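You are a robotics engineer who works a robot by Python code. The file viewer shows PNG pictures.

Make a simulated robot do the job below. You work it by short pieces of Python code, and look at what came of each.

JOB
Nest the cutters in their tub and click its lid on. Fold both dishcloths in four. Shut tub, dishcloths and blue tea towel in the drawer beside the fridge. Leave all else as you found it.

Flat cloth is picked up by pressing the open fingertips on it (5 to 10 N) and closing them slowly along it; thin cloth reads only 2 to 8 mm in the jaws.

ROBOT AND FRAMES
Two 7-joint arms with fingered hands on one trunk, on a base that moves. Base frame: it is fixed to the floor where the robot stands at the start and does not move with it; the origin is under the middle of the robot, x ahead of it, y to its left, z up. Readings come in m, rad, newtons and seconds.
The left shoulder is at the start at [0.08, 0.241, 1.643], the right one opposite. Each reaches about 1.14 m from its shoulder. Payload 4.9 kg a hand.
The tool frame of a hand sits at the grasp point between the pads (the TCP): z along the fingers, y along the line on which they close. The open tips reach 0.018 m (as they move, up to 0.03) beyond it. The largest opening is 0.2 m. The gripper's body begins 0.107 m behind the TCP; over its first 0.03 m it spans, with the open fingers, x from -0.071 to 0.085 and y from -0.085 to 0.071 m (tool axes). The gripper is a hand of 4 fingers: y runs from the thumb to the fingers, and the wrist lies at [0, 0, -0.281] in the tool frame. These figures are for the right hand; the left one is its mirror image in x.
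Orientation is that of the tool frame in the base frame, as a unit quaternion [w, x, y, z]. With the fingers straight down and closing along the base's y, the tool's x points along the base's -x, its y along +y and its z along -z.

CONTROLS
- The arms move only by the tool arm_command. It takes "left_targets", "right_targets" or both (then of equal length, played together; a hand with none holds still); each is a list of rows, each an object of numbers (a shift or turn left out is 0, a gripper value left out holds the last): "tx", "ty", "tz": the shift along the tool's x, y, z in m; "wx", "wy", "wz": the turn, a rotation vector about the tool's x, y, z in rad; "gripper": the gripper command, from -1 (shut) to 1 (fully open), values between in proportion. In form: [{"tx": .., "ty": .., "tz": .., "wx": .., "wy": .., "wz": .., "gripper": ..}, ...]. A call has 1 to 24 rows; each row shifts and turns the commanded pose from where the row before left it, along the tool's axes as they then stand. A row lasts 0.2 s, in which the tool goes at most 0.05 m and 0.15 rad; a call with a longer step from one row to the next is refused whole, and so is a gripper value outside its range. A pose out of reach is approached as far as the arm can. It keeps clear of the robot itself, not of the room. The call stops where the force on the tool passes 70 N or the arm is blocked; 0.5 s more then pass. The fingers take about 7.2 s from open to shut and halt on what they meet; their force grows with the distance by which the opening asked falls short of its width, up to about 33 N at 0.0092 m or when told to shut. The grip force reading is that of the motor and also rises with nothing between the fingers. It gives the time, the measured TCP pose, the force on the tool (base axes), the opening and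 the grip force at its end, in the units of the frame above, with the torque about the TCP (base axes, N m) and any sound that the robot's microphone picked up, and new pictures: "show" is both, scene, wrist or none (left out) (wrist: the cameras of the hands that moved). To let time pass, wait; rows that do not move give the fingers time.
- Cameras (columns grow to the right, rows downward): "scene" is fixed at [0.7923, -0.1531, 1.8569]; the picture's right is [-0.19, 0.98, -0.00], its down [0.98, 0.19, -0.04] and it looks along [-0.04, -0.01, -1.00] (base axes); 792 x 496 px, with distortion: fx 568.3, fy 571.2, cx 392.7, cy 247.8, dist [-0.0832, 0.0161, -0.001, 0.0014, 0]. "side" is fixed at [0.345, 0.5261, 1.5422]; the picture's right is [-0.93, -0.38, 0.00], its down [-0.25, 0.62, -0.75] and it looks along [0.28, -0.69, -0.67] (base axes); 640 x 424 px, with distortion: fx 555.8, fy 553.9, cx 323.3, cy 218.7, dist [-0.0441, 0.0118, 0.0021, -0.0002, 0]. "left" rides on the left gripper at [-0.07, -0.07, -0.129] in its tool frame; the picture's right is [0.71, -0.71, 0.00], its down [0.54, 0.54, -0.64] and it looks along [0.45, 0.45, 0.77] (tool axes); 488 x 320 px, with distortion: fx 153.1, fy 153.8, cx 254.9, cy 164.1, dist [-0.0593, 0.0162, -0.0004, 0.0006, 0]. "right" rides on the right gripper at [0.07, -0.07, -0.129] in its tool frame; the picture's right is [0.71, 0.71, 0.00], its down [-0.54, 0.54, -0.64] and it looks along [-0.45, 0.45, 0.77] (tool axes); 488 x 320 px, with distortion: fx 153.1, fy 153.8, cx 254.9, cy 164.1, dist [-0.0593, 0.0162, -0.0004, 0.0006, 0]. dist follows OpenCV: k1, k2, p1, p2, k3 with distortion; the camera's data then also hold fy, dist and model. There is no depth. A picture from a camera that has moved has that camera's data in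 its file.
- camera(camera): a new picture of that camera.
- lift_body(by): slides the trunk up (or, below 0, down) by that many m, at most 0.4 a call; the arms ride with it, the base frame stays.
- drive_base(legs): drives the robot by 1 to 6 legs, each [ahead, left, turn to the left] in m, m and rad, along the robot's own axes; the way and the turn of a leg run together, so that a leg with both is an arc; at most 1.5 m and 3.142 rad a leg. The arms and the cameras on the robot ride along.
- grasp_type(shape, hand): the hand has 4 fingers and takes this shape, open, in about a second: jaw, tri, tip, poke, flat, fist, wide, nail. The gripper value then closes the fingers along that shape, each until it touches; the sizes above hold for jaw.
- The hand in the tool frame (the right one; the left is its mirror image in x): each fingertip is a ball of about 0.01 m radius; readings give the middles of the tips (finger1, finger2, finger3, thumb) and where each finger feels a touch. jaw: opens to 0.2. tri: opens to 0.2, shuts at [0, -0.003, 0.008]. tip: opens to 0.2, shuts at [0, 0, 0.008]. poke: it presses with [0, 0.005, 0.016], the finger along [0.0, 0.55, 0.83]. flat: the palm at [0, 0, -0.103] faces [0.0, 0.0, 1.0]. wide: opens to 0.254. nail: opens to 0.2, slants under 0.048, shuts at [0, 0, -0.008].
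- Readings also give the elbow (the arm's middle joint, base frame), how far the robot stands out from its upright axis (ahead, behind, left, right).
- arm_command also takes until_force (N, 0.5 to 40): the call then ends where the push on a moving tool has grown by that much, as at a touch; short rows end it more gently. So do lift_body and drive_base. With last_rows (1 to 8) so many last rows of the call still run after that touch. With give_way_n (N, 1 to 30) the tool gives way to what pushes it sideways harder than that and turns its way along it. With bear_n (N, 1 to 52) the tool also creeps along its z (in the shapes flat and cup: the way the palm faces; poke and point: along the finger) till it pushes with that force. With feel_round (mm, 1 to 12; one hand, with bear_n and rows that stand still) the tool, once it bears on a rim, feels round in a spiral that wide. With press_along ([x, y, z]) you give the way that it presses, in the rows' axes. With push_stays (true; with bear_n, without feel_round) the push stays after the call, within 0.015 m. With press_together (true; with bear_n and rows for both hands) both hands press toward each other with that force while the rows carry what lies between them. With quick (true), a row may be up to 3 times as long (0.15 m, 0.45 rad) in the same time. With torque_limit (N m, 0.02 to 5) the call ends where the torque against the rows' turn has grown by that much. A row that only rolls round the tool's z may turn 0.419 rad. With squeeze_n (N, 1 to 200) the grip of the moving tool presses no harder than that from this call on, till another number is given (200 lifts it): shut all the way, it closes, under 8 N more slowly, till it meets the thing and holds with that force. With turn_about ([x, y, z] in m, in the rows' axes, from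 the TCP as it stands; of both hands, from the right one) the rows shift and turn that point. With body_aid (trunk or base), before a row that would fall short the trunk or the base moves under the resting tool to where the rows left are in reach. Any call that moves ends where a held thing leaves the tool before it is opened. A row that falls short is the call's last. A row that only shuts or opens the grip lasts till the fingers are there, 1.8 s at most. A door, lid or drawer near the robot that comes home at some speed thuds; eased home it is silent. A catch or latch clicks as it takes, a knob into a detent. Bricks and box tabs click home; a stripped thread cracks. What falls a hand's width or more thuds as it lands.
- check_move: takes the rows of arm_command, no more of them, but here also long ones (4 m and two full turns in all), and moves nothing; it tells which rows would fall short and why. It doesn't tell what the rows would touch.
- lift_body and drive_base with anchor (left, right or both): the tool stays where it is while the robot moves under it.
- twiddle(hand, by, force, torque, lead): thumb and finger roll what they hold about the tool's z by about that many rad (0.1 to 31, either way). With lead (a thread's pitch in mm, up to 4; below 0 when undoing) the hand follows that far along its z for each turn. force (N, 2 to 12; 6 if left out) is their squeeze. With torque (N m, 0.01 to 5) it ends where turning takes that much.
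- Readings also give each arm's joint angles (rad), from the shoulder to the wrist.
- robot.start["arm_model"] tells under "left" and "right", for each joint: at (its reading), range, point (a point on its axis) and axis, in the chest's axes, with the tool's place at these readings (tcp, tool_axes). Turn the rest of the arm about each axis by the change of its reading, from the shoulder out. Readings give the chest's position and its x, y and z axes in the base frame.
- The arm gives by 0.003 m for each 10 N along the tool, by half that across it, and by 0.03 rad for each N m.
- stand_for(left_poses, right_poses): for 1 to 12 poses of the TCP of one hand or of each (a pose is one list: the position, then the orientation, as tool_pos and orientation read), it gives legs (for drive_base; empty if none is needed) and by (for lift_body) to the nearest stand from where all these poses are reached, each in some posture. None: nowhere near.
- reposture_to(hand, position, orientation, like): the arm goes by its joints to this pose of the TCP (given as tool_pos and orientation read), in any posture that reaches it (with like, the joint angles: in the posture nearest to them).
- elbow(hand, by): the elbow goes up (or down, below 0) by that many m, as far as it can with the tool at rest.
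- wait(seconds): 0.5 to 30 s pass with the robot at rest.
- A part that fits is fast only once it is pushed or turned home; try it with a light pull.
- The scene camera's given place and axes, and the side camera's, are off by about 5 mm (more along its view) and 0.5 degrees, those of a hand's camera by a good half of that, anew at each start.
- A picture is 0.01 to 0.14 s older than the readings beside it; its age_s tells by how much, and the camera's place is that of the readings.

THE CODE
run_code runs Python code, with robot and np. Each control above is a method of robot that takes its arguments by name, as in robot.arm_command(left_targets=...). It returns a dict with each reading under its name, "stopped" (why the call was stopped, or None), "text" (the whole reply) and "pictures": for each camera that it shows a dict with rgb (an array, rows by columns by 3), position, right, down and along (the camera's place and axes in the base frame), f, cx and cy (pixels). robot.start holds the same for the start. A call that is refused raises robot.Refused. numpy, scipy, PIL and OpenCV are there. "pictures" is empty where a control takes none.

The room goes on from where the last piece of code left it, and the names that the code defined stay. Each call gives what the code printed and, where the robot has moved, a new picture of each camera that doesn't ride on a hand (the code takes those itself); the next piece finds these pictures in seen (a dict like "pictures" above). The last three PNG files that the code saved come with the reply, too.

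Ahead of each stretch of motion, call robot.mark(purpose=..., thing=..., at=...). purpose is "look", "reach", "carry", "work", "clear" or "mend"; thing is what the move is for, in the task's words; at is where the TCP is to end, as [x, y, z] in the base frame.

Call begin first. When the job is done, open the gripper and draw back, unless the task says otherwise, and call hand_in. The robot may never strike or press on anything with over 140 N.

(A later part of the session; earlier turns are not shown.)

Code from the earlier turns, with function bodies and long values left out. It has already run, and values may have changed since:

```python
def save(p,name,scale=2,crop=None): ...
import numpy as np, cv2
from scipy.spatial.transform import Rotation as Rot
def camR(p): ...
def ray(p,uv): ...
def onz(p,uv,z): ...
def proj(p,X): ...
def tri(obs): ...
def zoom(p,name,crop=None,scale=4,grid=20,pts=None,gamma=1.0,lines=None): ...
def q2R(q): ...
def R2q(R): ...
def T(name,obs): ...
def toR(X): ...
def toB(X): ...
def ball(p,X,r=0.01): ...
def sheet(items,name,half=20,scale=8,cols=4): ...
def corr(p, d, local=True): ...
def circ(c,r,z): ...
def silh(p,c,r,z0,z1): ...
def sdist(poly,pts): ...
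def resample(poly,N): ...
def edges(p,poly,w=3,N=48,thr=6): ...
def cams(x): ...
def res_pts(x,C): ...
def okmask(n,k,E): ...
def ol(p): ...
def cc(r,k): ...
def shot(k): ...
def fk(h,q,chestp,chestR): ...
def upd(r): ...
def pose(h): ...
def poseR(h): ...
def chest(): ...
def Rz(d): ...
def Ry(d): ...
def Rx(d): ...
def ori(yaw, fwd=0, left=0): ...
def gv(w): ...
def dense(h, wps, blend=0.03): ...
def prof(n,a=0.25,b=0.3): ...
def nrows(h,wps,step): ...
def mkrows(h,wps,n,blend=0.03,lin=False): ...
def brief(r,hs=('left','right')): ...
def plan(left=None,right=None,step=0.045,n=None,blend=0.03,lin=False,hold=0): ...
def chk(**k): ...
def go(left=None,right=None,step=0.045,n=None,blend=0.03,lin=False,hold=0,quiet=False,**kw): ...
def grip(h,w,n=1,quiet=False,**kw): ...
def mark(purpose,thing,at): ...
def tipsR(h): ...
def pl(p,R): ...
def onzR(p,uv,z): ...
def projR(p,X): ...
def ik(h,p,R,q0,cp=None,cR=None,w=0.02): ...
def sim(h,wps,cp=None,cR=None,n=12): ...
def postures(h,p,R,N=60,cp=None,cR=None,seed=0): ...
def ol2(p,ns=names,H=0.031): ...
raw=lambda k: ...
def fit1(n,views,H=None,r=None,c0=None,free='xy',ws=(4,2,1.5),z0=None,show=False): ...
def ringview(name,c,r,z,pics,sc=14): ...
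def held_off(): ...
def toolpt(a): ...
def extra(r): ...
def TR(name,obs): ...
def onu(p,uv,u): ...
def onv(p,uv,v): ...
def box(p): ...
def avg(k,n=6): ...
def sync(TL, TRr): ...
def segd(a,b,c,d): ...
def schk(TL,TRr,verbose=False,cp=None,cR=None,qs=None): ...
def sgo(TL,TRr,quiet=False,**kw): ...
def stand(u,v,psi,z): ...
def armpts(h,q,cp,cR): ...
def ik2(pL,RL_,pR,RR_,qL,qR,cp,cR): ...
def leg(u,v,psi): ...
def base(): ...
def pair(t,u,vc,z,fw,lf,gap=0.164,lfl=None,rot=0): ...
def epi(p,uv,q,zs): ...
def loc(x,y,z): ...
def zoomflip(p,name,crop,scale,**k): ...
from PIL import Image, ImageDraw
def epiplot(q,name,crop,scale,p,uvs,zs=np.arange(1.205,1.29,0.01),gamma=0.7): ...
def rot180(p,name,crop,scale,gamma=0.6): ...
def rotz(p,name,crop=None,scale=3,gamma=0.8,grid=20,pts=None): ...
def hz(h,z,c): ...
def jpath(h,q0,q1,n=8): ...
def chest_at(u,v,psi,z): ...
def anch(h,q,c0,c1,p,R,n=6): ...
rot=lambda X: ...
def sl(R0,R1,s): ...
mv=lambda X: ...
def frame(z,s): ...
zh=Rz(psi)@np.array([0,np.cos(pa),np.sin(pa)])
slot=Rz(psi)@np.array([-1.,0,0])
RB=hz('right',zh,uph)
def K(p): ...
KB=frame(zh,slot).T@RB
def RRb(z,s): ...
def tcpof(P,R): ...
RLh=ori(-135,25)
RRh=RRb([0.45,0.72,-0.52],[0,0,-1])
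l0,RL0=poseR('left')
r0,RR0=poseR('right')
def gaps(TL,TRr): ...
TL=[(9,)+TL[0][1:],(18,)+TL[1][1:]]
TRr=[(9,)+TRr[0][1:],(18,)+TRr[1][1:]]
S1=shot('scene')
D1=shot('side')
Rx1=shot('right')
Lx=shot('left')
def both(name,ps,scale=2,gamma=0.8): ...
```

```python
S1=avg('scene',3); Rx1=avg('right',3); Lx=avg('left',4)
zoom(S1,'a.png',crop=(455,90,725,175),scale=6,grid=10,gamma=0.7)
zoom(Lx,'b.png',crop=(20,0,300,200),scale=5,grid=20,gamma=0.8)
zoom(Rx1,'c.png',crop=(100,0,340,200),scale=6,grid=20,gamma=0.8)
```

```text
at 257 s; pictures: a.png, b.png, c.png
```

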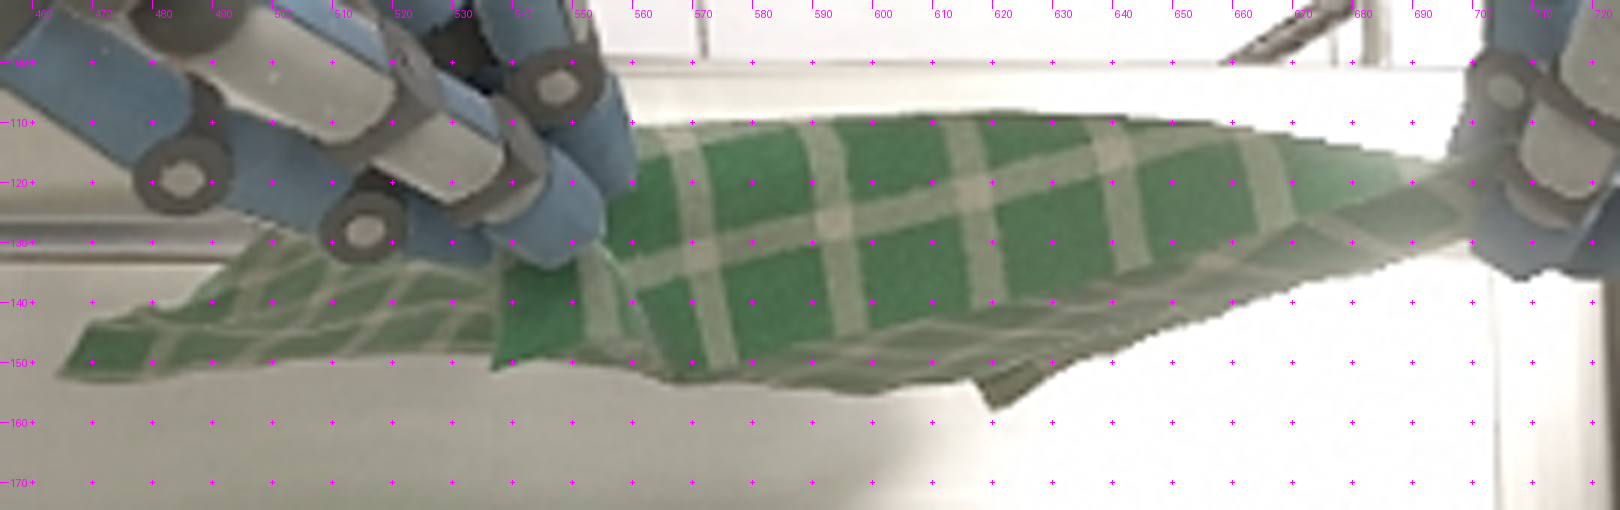

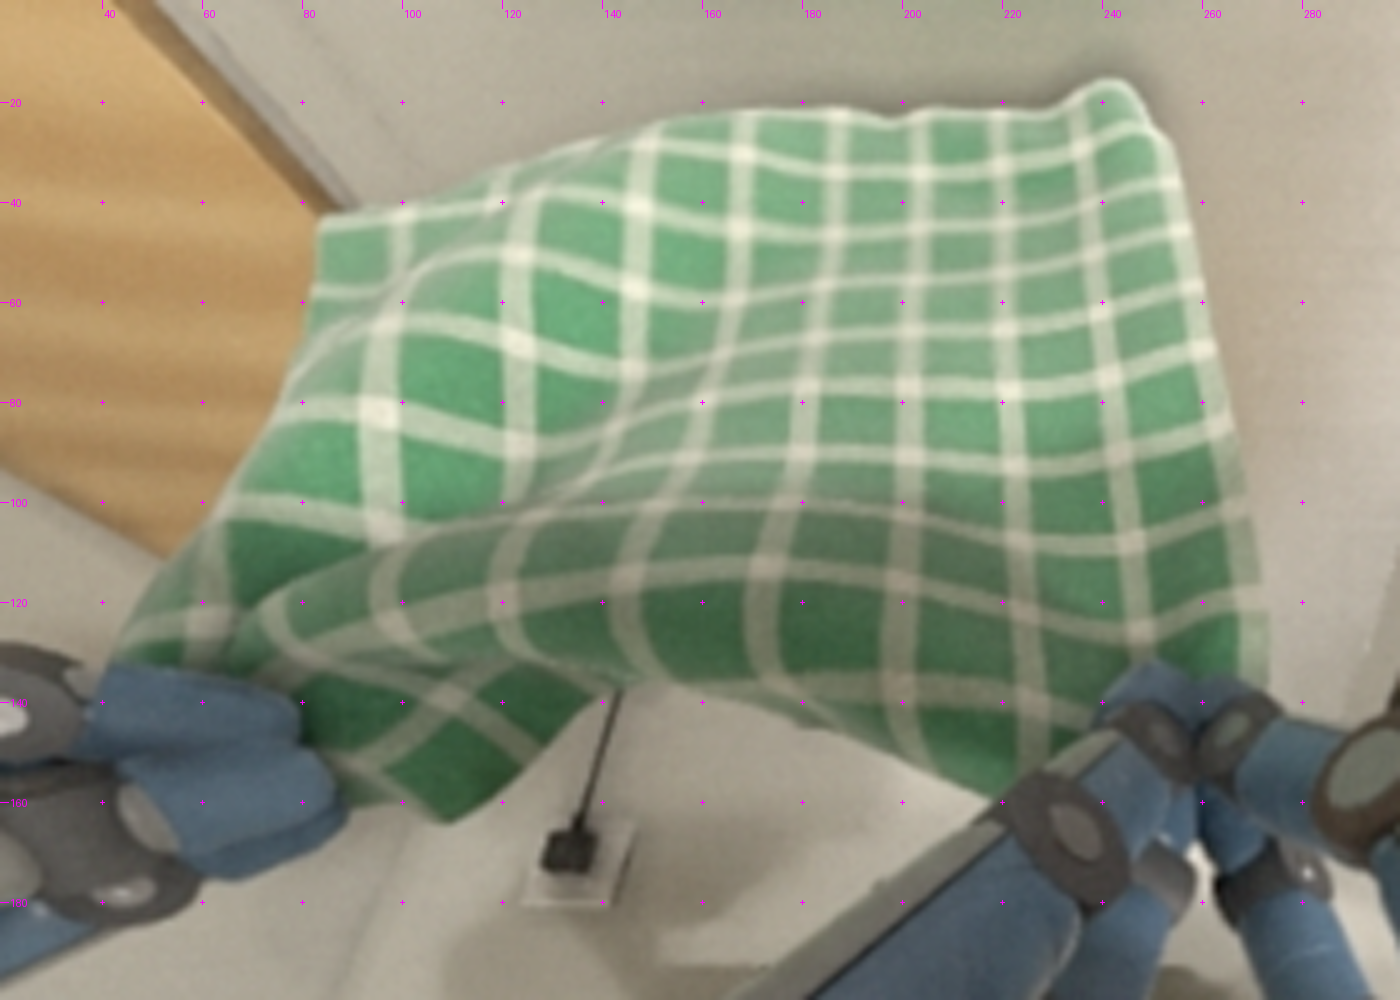

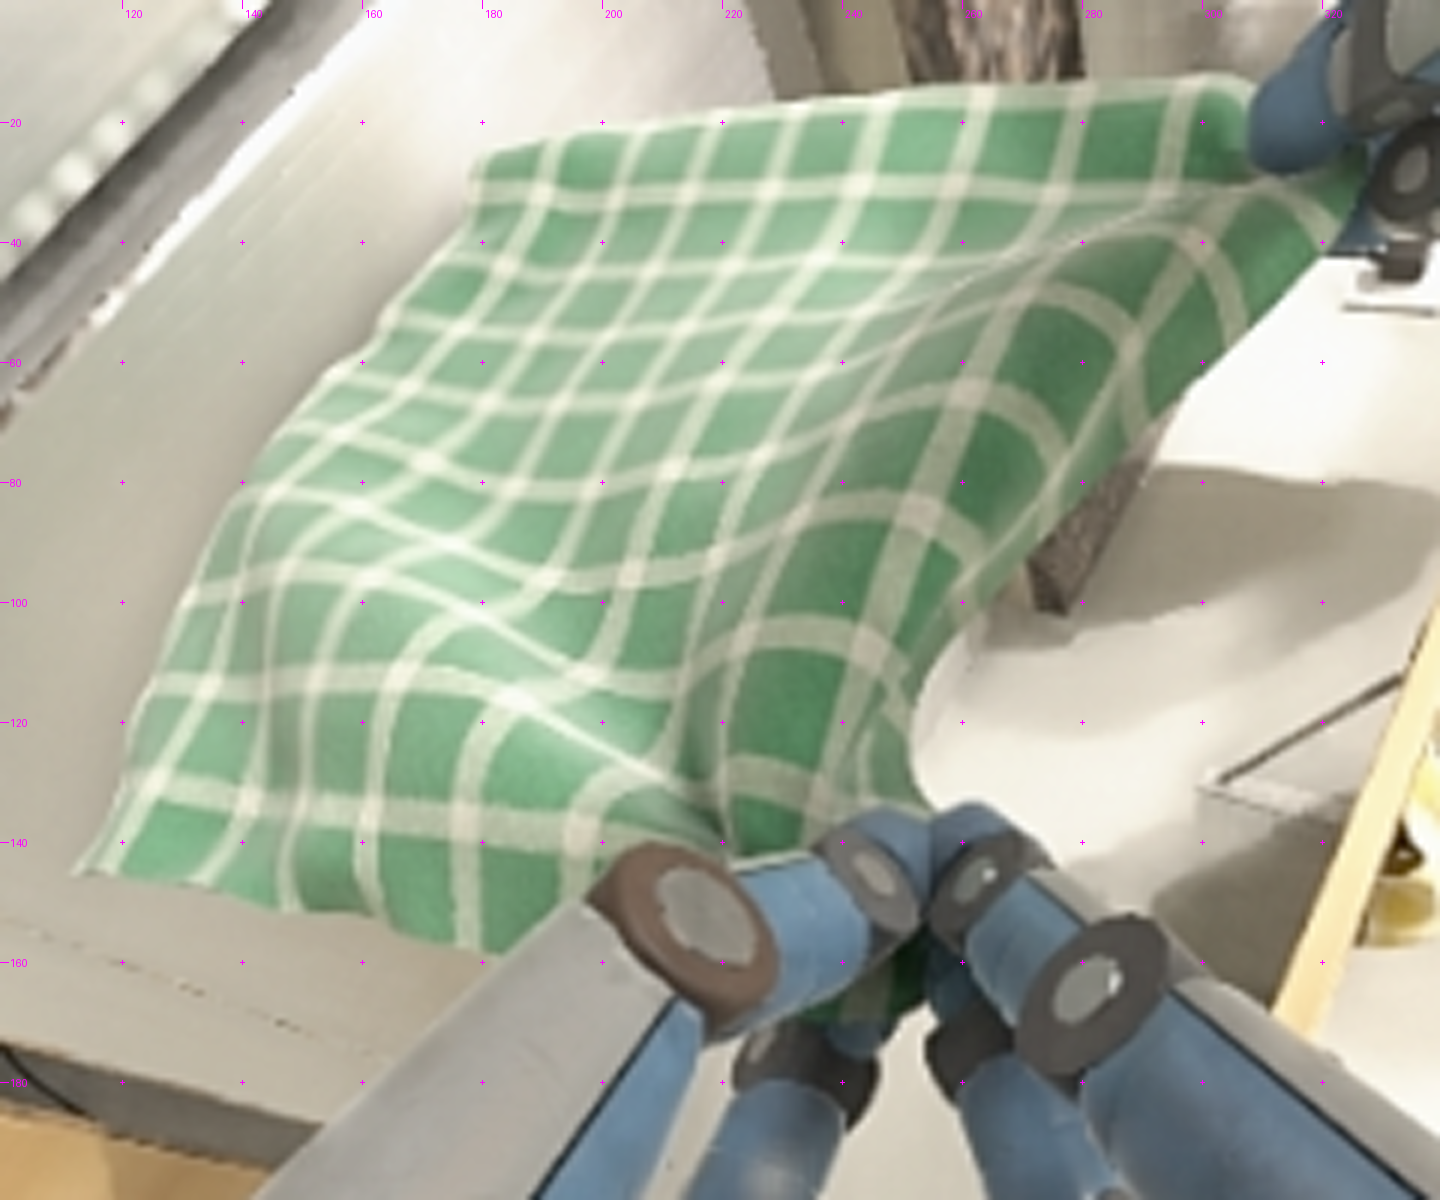

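```python
TR('D',[(Lx,(83,43)),(Rx1,(112,145)),(S1,(464,152))])
TR('F',[(Lx,(243,15)),(Rx1,(179,25)),(S1,(620,158))])
TR('B',[(Lx,(110,164)),(S1,(537,151))])
# crossings on the first inner stripe at the left side, bottom to top
la=[(236,29),(237,42),(238,52),(240,63),(241,76),(244,91),(246,108),(247,126)]
ra=[(190,32),(202,32),(214,32),(228,32),(243,31),(259,31),(276,32),(294,32)]
Pp=np.array([TR('c',[(Lx,a),(Rx1,b)]) for a,b in zip(la,ra)]); print(np.linalg.norm(np.diff(Pp,axis=0),axis=1))
for h in ('left','right'): p_,R_=poseR(h); print(h,(p_+0.011*R_[:,2]).round(3))
```

```text
D [ 0.5518 -0.1837  0.929 ] [array([ 3.6, -0.6]), array([1.8, 4.2]), array([ 0.5, -3.1])]
F [0.5467 0.0961 0.858 ] [array([3.9, 1.1]), array([1.9, 2.4]), array([-4.5, -3.3])]
B [ 0.6038 -0.1112  1.1361] [array([-6.7, -1.7]), array([4.1, 4.5])]
c [0.5469 0.0776 0.9034] [array([-0.1, -0.9]), array([0.5, 0.6])]
c [0.551  0.0804 0.934 ] [array([-0.1, -2.2]), array([1.3, 1.5])]
c [0.553  0.0832 0.9614] [array([-0.1, -1.9]), array([1.1, 1.3])]
c [0.5553 0.0876 0.9899] [array([-0., -1.]), array([0.6, 0.7])]
c [0.5557 0.0903 1.0211] [array([-0. , -0.9]), array([0.5, 0.6])]
c [0.5589 0.0952 1.0495] [array([-0. , -0.7]), array([0.4, 0.4])]
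c [0.5622 0.0985 1.0786] [array([ 0. , -0.3]), array([0.2, 0.2])]
c [0.563  0.1003 1.1082] [array([-0. ,  0.1]), array([-0.1, -0.1])]
[0.031  0.0277 0.0289 0.0313 0.029  0.0295 0.0297]
left [0.56  0.111 1.145]
right [ 0.559 -0.107  1.145]
at 257 s; pictures: none, as the robot has not moved
```

```python
def wp(t,P,R,w=None): return (t,tcpof(P,R),R,w)
RLa=ori(-135,20)
TL=[wp(5,[0.52,0.113,1.16],RLa),wp(9,[0.555,0.113,1.122],RLa),wp(22,[0.70,0.113,0.995],RLa)]
TRr=[wp(5,[0.52,-0.109,1.12],RRh),wp(9,[0.555,-0.109,1.082],RRh),wp(22,[0.695,-0.109,0.96],RRh)]
q=schk(TL,TRr,verbose=6); print(gaps(TL,TRr))
mark('work','green dishcloth',list(TL[-1][1]))
r=sgo(TL,TRr)
S1=shot('scene'); D1=shot('side'); Rx1=shot('right'); Lx=shot('left')
zoom(S1,'a.png',crop=(420,90,760,280),scale=4,grid=20,gamma=0.9)
both('b.png',[Lx,Rx1],1.6)
```

```text
left 22 max step 0.02 0.025
right 22 max step 0.019 0.001
min hand gap 0.264
['every row is in reach']
6  [0.52 0.11 1.17] [ 0.7  0.9 -1.5  2.   0.6 -1.8  0.3] 0.00 el [0.24 0.47 1.32] | [ 0.52 -0.12  1.12] [-0.4  0.1  0.6  1.9  0.9 -1.5 -0.3] 0.00 el [ 0.01 -0.21  1.15] | 0.46
12  [0.59 0.11 1.1 ] [ 0.6  0.9 -1.5  1.8  0.6 -1.6  0.2] 0.00 el [0.25 0.45 1.31] | [ 0.59 -0.12  1.05] [-0.3  0.2  0.6  1.6  0.9 -1.5 -0.5] 0.00 el [ 0.06 -0.2   1.16] | 0.46
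18  [0.67 0.11 1.03] [ 0.5  0.9 -1.4  1.4  0.6 -1.3  0.1] 0.00 el [0.28 0.4  1.32] | [ 0.67 -0.12  0.99] [-0.2  0.4  0.6  1.2  0.8 -1.4 -0.7] 0.00 el [ 0.15 -0.19  1.19] | 0.45
22  [0.7  0.11 1.01] [ 0.4  0.9 -1.4  1.2  0.7 -1.3  0.1] 0.00 el [0.29 0.38 1.33] | [ 0.69 -0.12  0.97] [-0.2  0.5  0.6  1.   0.8 -1.3 -0.8] 0.00 el [ 0.18 -0.2   1.21] | 0.44
[0.219, 0.22, 0.222, 0.224, 0.226, 0.226, 0.226, 0.226, 0.226, 0.226, 0.225, 0.225, 0.225, 0.225, 0.225, 0.225, 0.225, 0.225, 0.225, 0.225, 0.225, 0.225]
t=262.0 stopped: None {}
  left pos [0.697  0.1119 1.0056] F [ 0.2 -2.3 -0.3] w 0.0 gf 20.6 elb [0.285 0.383 1.324] {}
  right pos [ 0.6903 -0.1176  0.9651] F [-1.3 -0.7  2.3] w 0.0 gf 20.1 elb [ 0.175 -0.193  1.207] {}
at 262 s; pictures: scene, side, a.png, b.png
```

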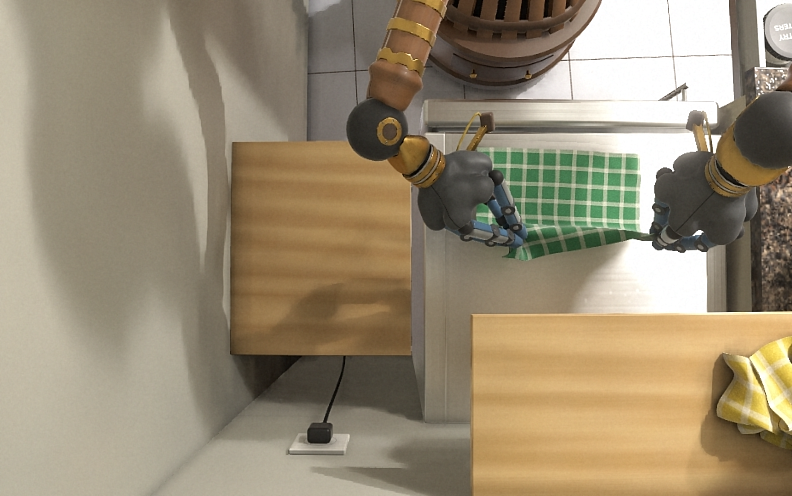

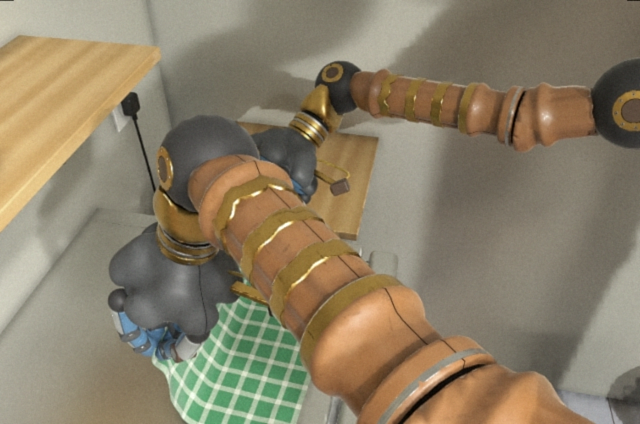

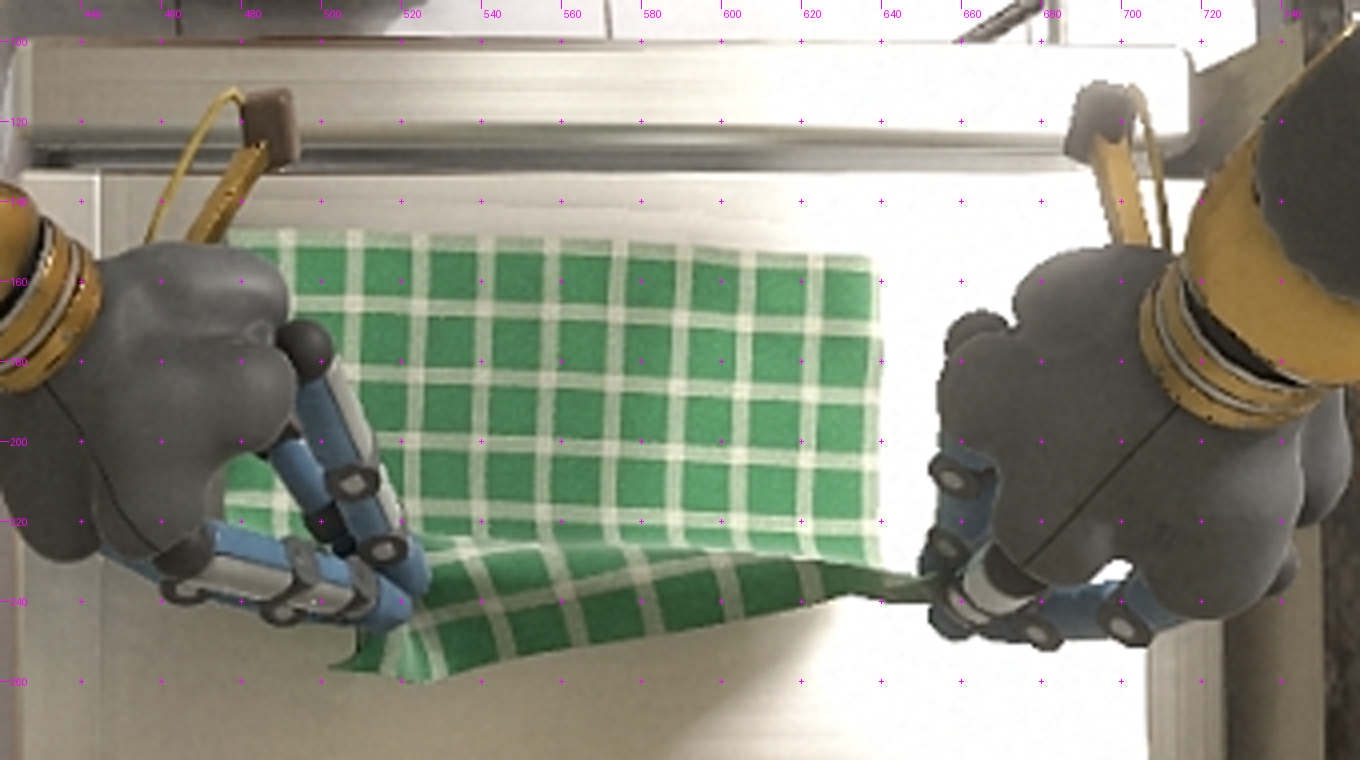

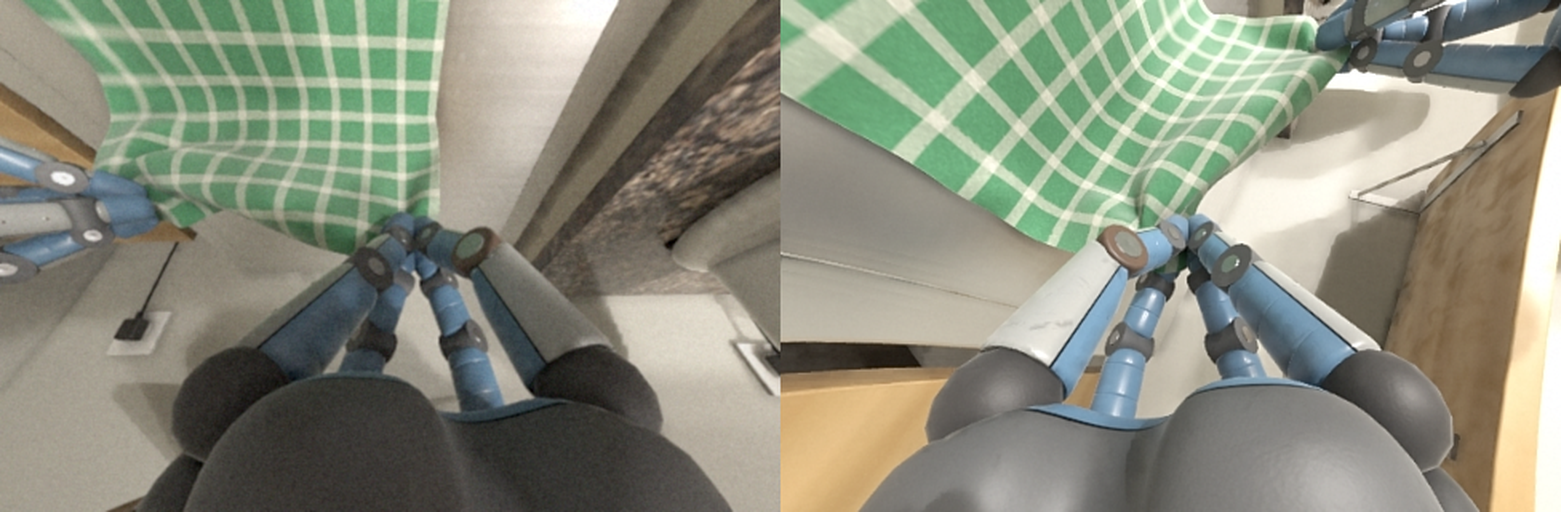

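```python
S1=avg('scene',3); Lx=avg('left',3); Rx1=avg('right',3)
print('F',onzR(S1,(639.5,153.5),0.852),'D',onzR(S1,(476,147),0.852),'side',onzR(S1,(640,220),0.853),onzR(S1,(475,210),0.853))
zoom(S1,'a.png',crop=(465,135,675,270),scale=7,grid=10,gamma=0.9)
zoom(Lx,'b.png',crop=(40,0,300,200),scale=5,grid=20,gamma=0.8)
zoom(Rx1,'c.png',crop=(120,0,380,200),scale=5,grid=20,gamma=0.8)
```

```text
F [0.543  0.1427 0.852 ] D [ 0.5322 -0.1536  0.852 ] side [0.6628 0.1402 0.853 ] [ 0.6446 -0.1567  0.853 ]
at 262 s; pictures: a.png, b.png, c.png
```

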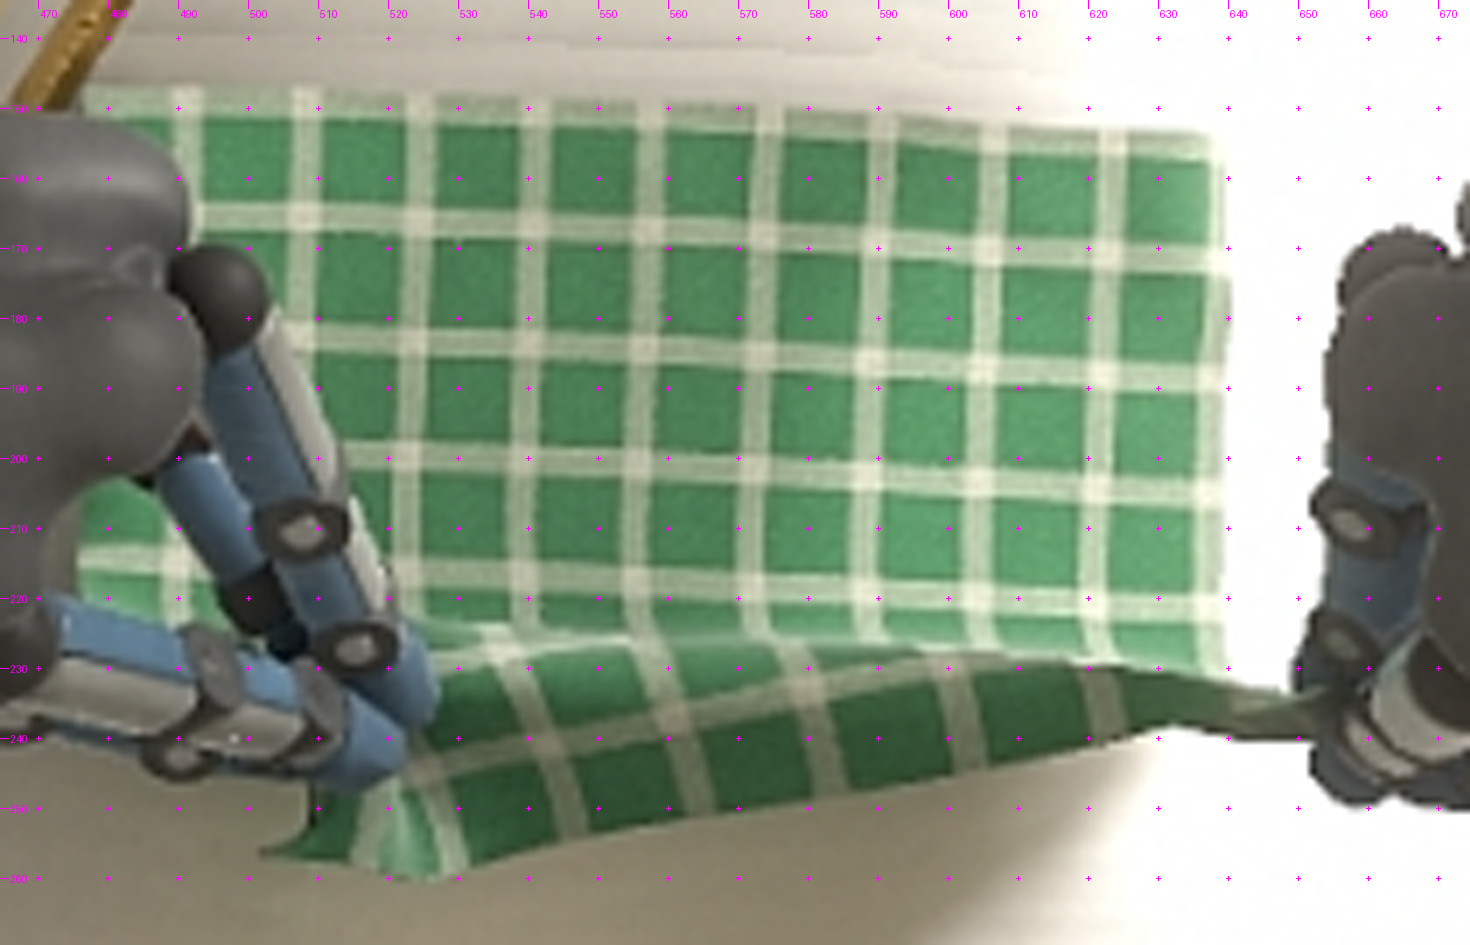

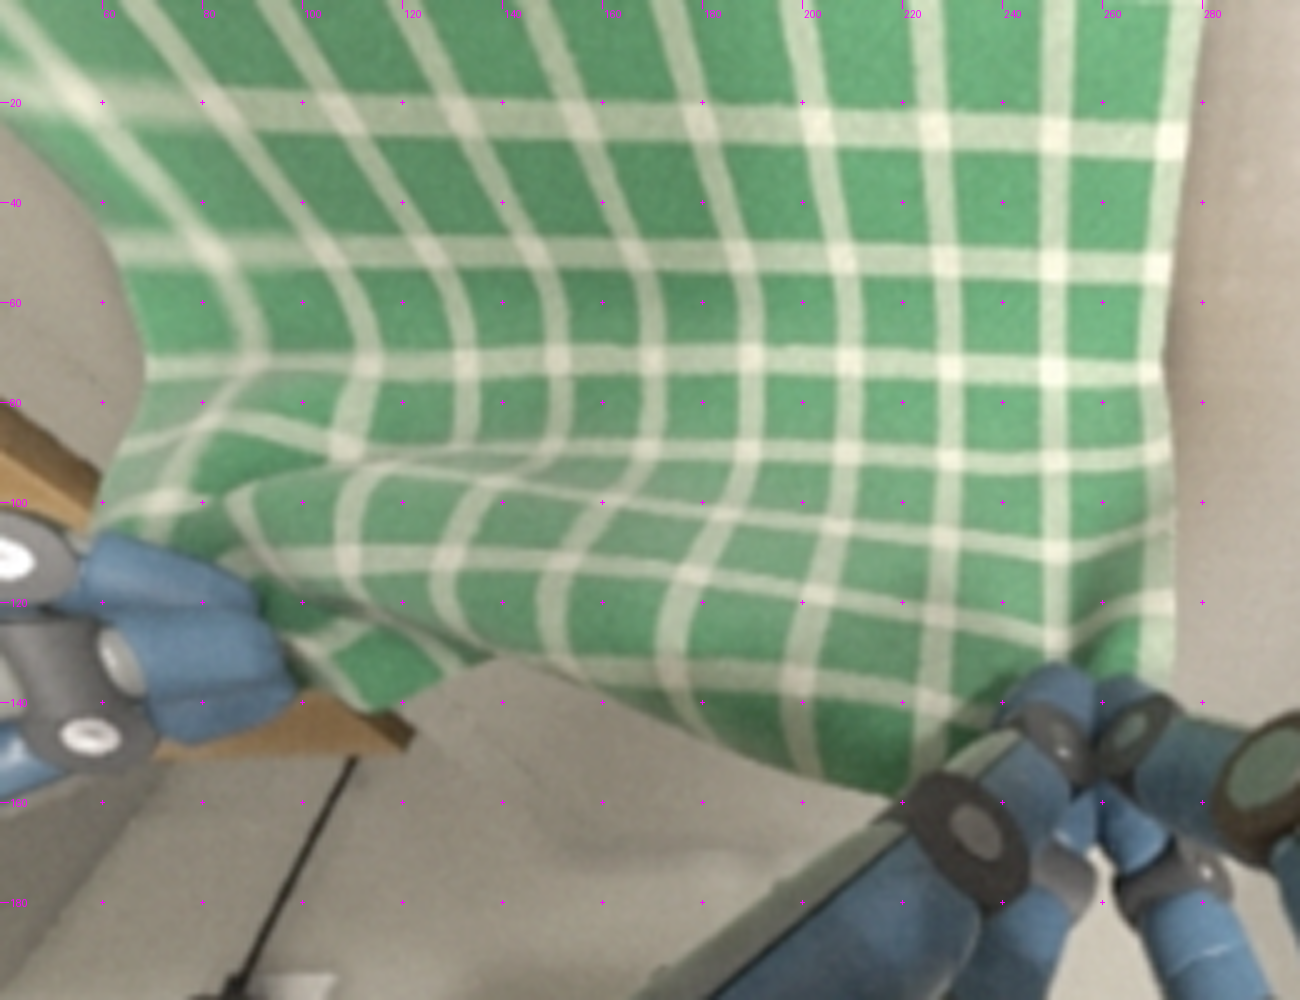

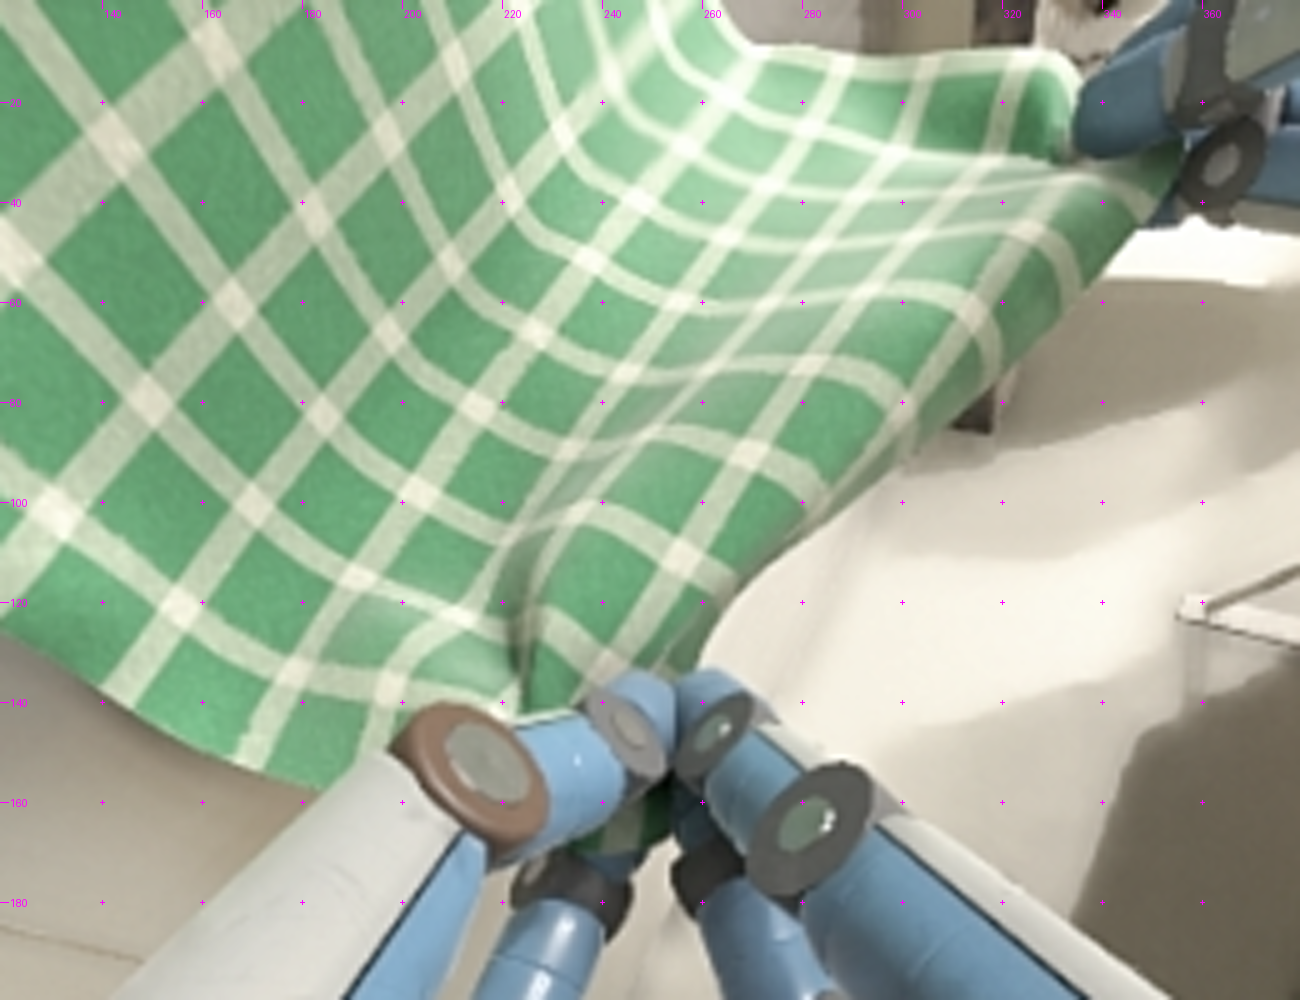

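```python
Bnow=TR('B',[(S1,(502,256)),(Lx,(113,142))]); r0,RR0=poseR('right'); l0,RL0=poseR('left')
fl=RR0.T@(Bnow-(r0+0.011*RR0[:,2])); print('flap in tool',fl.round(3))
RRf=RRb([0.12,0.68,-0.72],[1,0,0.15]); print('flap final',(RRf@fl).round(3),'roll',np.degrees(Rot.from_matrix(RR0.T@RRf).magnitude()))
RLf=ori(-135,38)
TL=[wp(6,[0.655,0.114,0.98],sl(RL0,RLf,.35)),wp(12,[0.60,0.114,0.935],sl(RL0,RLf,.75)),wp(17,[0.57,0.114,0.893],RLf)]
TRr=[wp(6,[0.655,-0.117,0.95],sl(RR0,RRf,.35)),wp(12,[0.61,-0.124,0.917],sl(RR0,RRf,.72)),wp(17,[0.588,-0.126,0.891],RRf)]
q=schk(TL,TRr,verbose=3); print(gaps(TL,TRr))
cam=TRr[-1][1]+RRf@np.array([0.07,-0.07,-0.129]); print('cam',cam.round(3), 'palm',(TRr[-1][1]-0.13*RRf[:,2]).round(3))
```

```text
B [ 0.7356 -0.1208  0.9441] [array([3.7, 4.9]), array([-7.3, -3.6])]
flap in tool [-0.033  0.024  0.018]
flap final [0.005 0.042 0.015] roll 118.4202452839847
left 17 max step 0.014 0.024
right 17 max step 0.01 0.158
min hand gap 0.274
['every row is in reach']
3  [0.68 0.11 1.  ] [ 0.5  0.9 -1.5  1.3  0.6 -1.3  0.1] 0.00 el [0.27 0.39 1.31] | [ 0.68 -0.12  0.96] [-0.2  0.5  0.6  1.   0.8 -1.4 -1.1] 0.00 el [ 0.19 -0.2   1.21] | 0.44
6  [0.65 0.11 0.99] [ 0.6  0.8 -1.5  1.5  0.5 -1.3  0.2] 0.00 el [0.24 0.41 1.29] | [ 0.65 -0.13  0.96] [-0.1  0.5  0.5  1.   0.8 -1.5 -1.5] 0.00 el [ 0.19 -0.22  1.21] | 0.43
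9  [0.62 0.11 0.97] [ 0.7  0.8 -1.6  1.6  0.3 -1.2  0.2] 0.00 el [0.21 0.42 1.26] | [ 0.63 -0.13  0.94] [-0.   0.5  0.5  1.   0.8 -1.5 -1.9] 0.00 el [ 0.19 -0.22  1.21] | 0.42
12  [0.59 0.11 0.94] [ 0.8  0.7 -1.7  1.6  0.2 -1.2  0.3] 0.00 el [0.18 0.43 1.24] | [ 0.61 -0.13  0.92] [-0.   0.5  0.4  1.   0.7 -1.5 -2.2] 0.00 el [ 0.18 -0.23  1.21] | 0.40
15  [0.57 0.11 0.91] [ 0.8  0.6 -1.8  1.6  0.  -1.1  0.3] 0.00 el [0.15 0.43 1.22] | [ 0.59 -0.13  0.91] [ 0.   0.4  0.3  1.   0.7 -1.5 -2.6] 0.00 el [ 0.17 -0.23  1.2 ] | 0.39
17  [0.56 0.11 0.9 ] [ 0.9  0.6 -1.8  1.6 -0.  -1.1  0.4] 0.00 el [0.14 0.43 1.22] | [ 0.59 -0.13  0.9 ] [ 0.   0.4  0.3  1.   0.7 -1.5 -2.7] 0.00 el [ 0.16 -0.23  1.2 ] | 0.39
[0.225, 0.226, 0.228, 0.23, 0.232, 0.233, 0.234, 0.235, 0.236, 0.237, 0.238, 0.239, 0.239, 0.24, 0.24, 0.241, 0.241]
cam [ 0.581 -0.294  0.925] palm [ 0.571 -0.222  0.993]
at 262 s; pictures: scene, side
```

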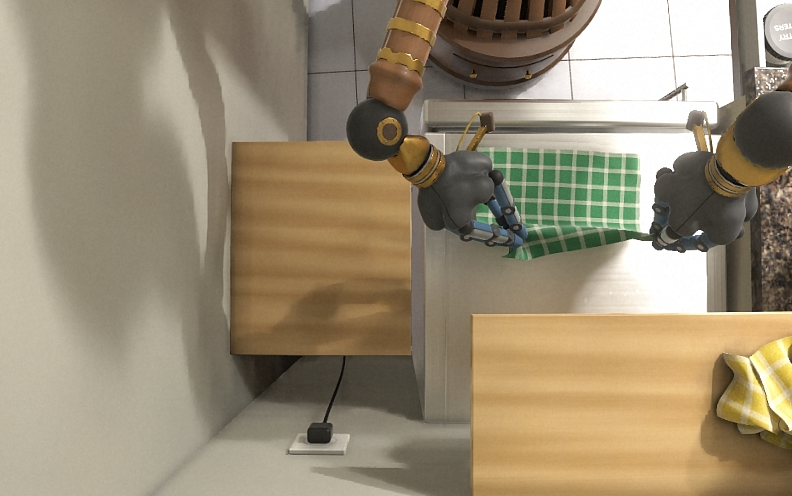

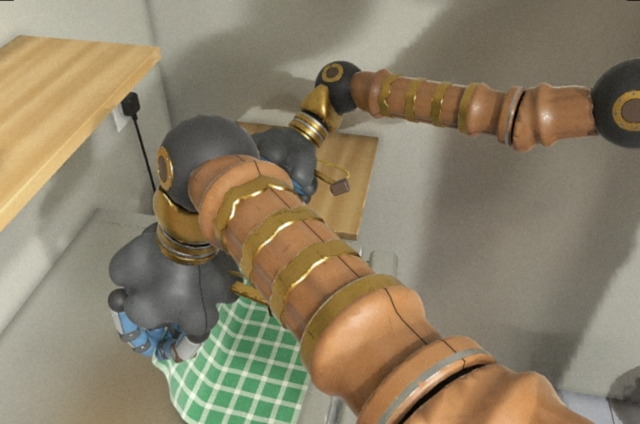

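```python
RRf=RRb([0.15,0.80,-0.58],[1,0,0.1]); print('flap final',(RRf@fl).round(3),np.degrees(Rot.from_matrix(RR0.T@RRf).magnitude()))
TL=[wp(6,[0.655,0.114,0.98],sl(RL0,RLf,.35)),wp(12,[0.60,0.114,0.935],sl(RL0,RLf,.75)),wp(18,[0.571,0.114,0.888],RLf)]
TRr=[wp(6,[0.655,-0.117,0.95],sl(RR0,RRf,.33)),wp(12,[0.612,-0.123,0.919],sl(RR0,RRf,.68)),wp(18,[0.59,-0.125,0.892],RRf)]
q=schk(TL,TRr); print(gaps(TL,TRr), (TRr[-1][1]+RRf@np.array([0.07,-0.07,-0.129])).round(3))
mark('work','green dishcloth',list(TL[-1][1]))
r=sgo(TL,TRr)
S1=avg('scene',2); D1=shot('side'); Rx1=shot('right'); Lx=shot('left')
zoom(S1,'a.png',crop=(440,110,700,260),scale=6,grid=20,gamma=0.9)
both('b.png',[Lx,Rx1],1.6)
```

```text
flap final [0.006 0.038 0.023] 113.69195401663588
left 18 max step 0.013 0.024
right 18 max step 0.01 0.143
min hand gap 0.274
['every row is in reach']
[0.225, 0.226, 0.228, 0.23, 0.232, 0.233, 0.234, 0.235, 0.236, 0.237, 0.237, 0.238, 0.238, 0.238, 0.239, 0.239, 0.24, 0.24] [ 0.577 -0.296  0.894]
t=266.3 stopped: None {}
  left pos [0.5638 0.1138 0.8974] F [-0.3 -0.9  1. ] w 0.0 gf 19.7 elb [0.131 0.428 1.216] {}
  right pos [ 0.5878 -0.133   0.8982] F [-0.1 -0.7  1.5] w 0.0 gf 19.9 elb [ 0.166 -0.242  1.202] {}
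at 267 s; pictures: scene, side, a.png, b.png
```

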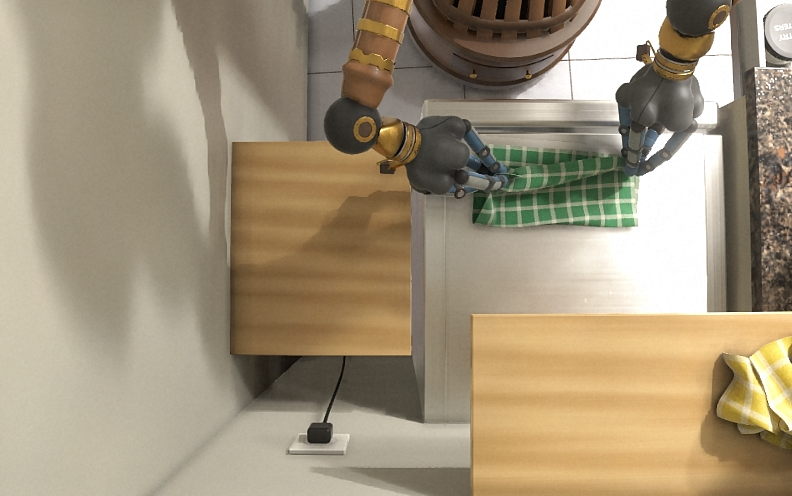

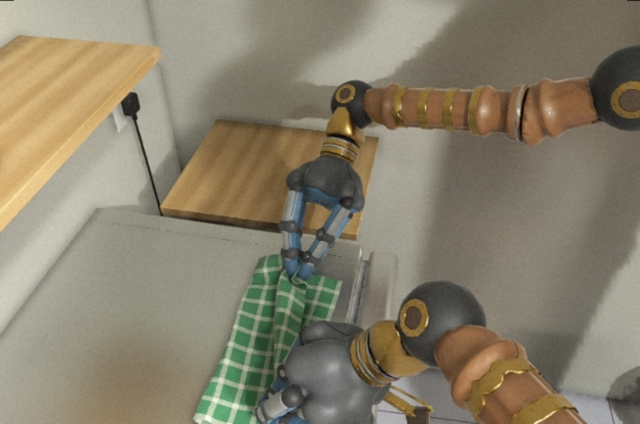

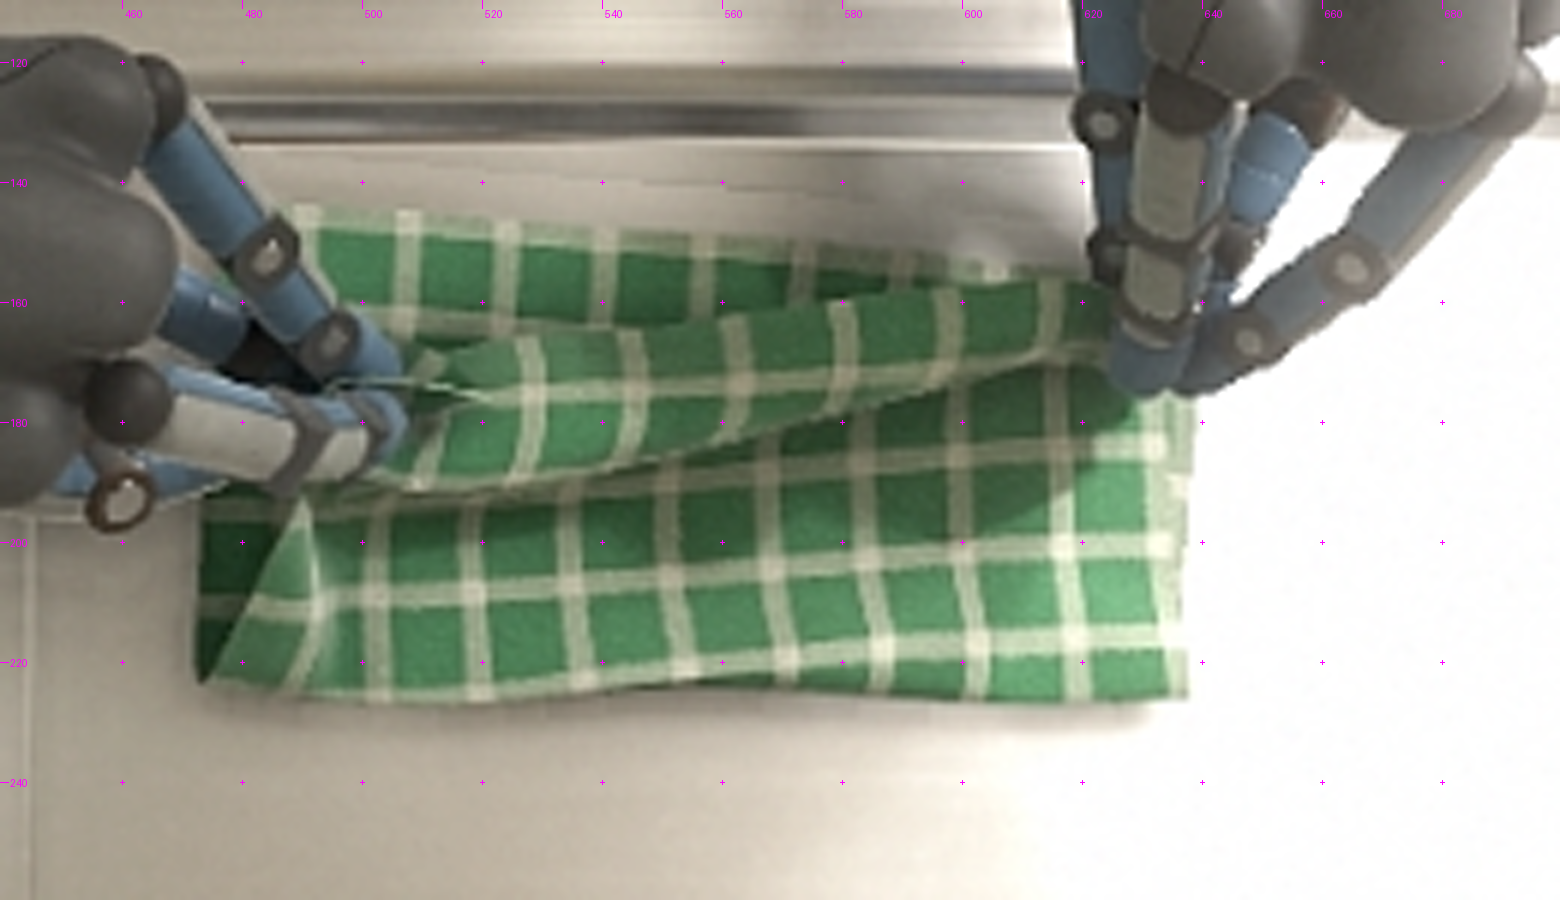

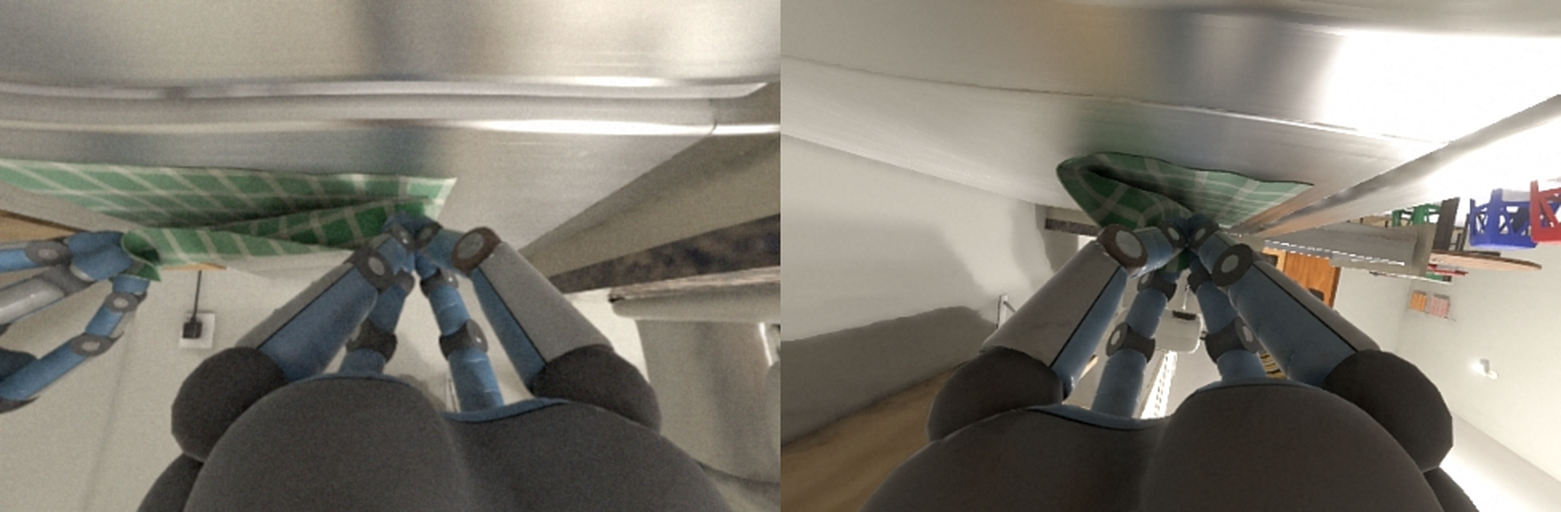

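```python
D1=avg('side',3); Lx=avg('left',3); Rx1=avg('right',3)
zoom(D1,'a.png',crop=(180,235,360,424),scale=6,grid=20,gamma=0.8)
rot180(Lx,'b.png',(0,85,310,200),5,0.8)
rot180(Rx1,'c.png',(160,80,350,185),8,0.6)
print('F',onzR(Lx,(286,111),0.852),'D',onzR(D1,(341,280),0.852), onzR(S1,(490,143.5),0.852))
for px in [(617,216),(616,200),(615,184),(502,209),(503,225),(552,221),(551,204)]: print(px,onzR(S1,px,0.868).round(3), epi(S1,px,D1,[0.855,0.87,0.885]))
```

```text
F [0.5475 0.1437 0.852 ] D [ 0.5264 -0.1542  0.852 ] [ 0.526  -0.1284  0.852 ]
(617, 216) [0.657 0.092 0.868] [array([214., 401.]), array([214., 391.]), array([213., 381.])]
(616, 200) [0.629 0.091 0.868] [array([235., 404.]), array([234., 394.]), array([233., 384.])]
(615, 184) [0.601 0.09  0.868] [array([256., 408.]), array([254., 398.]), array([253., 387.])]
(502, 209) [ 0.644 -0.112  0.868] [array([265., 288.]), array([264., 281.]), array([263., 273.])]
(503, 225) [ 0.672 -0.11   0.868] [array([248., 286.]), array([247., 279.]), array([246., 271.])]
(552, 221) [ 0.666 -0.024  0.868] [array([235., 330.]), array([234., 322.]), array([233., 313.])]
(551, 204) [ 0.636 -0.025  0.868] [array([255., 333.]), array([254., 325.]), array([252., 316.])]
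at 267 s; pictures: a.png, b.png, c.png
```

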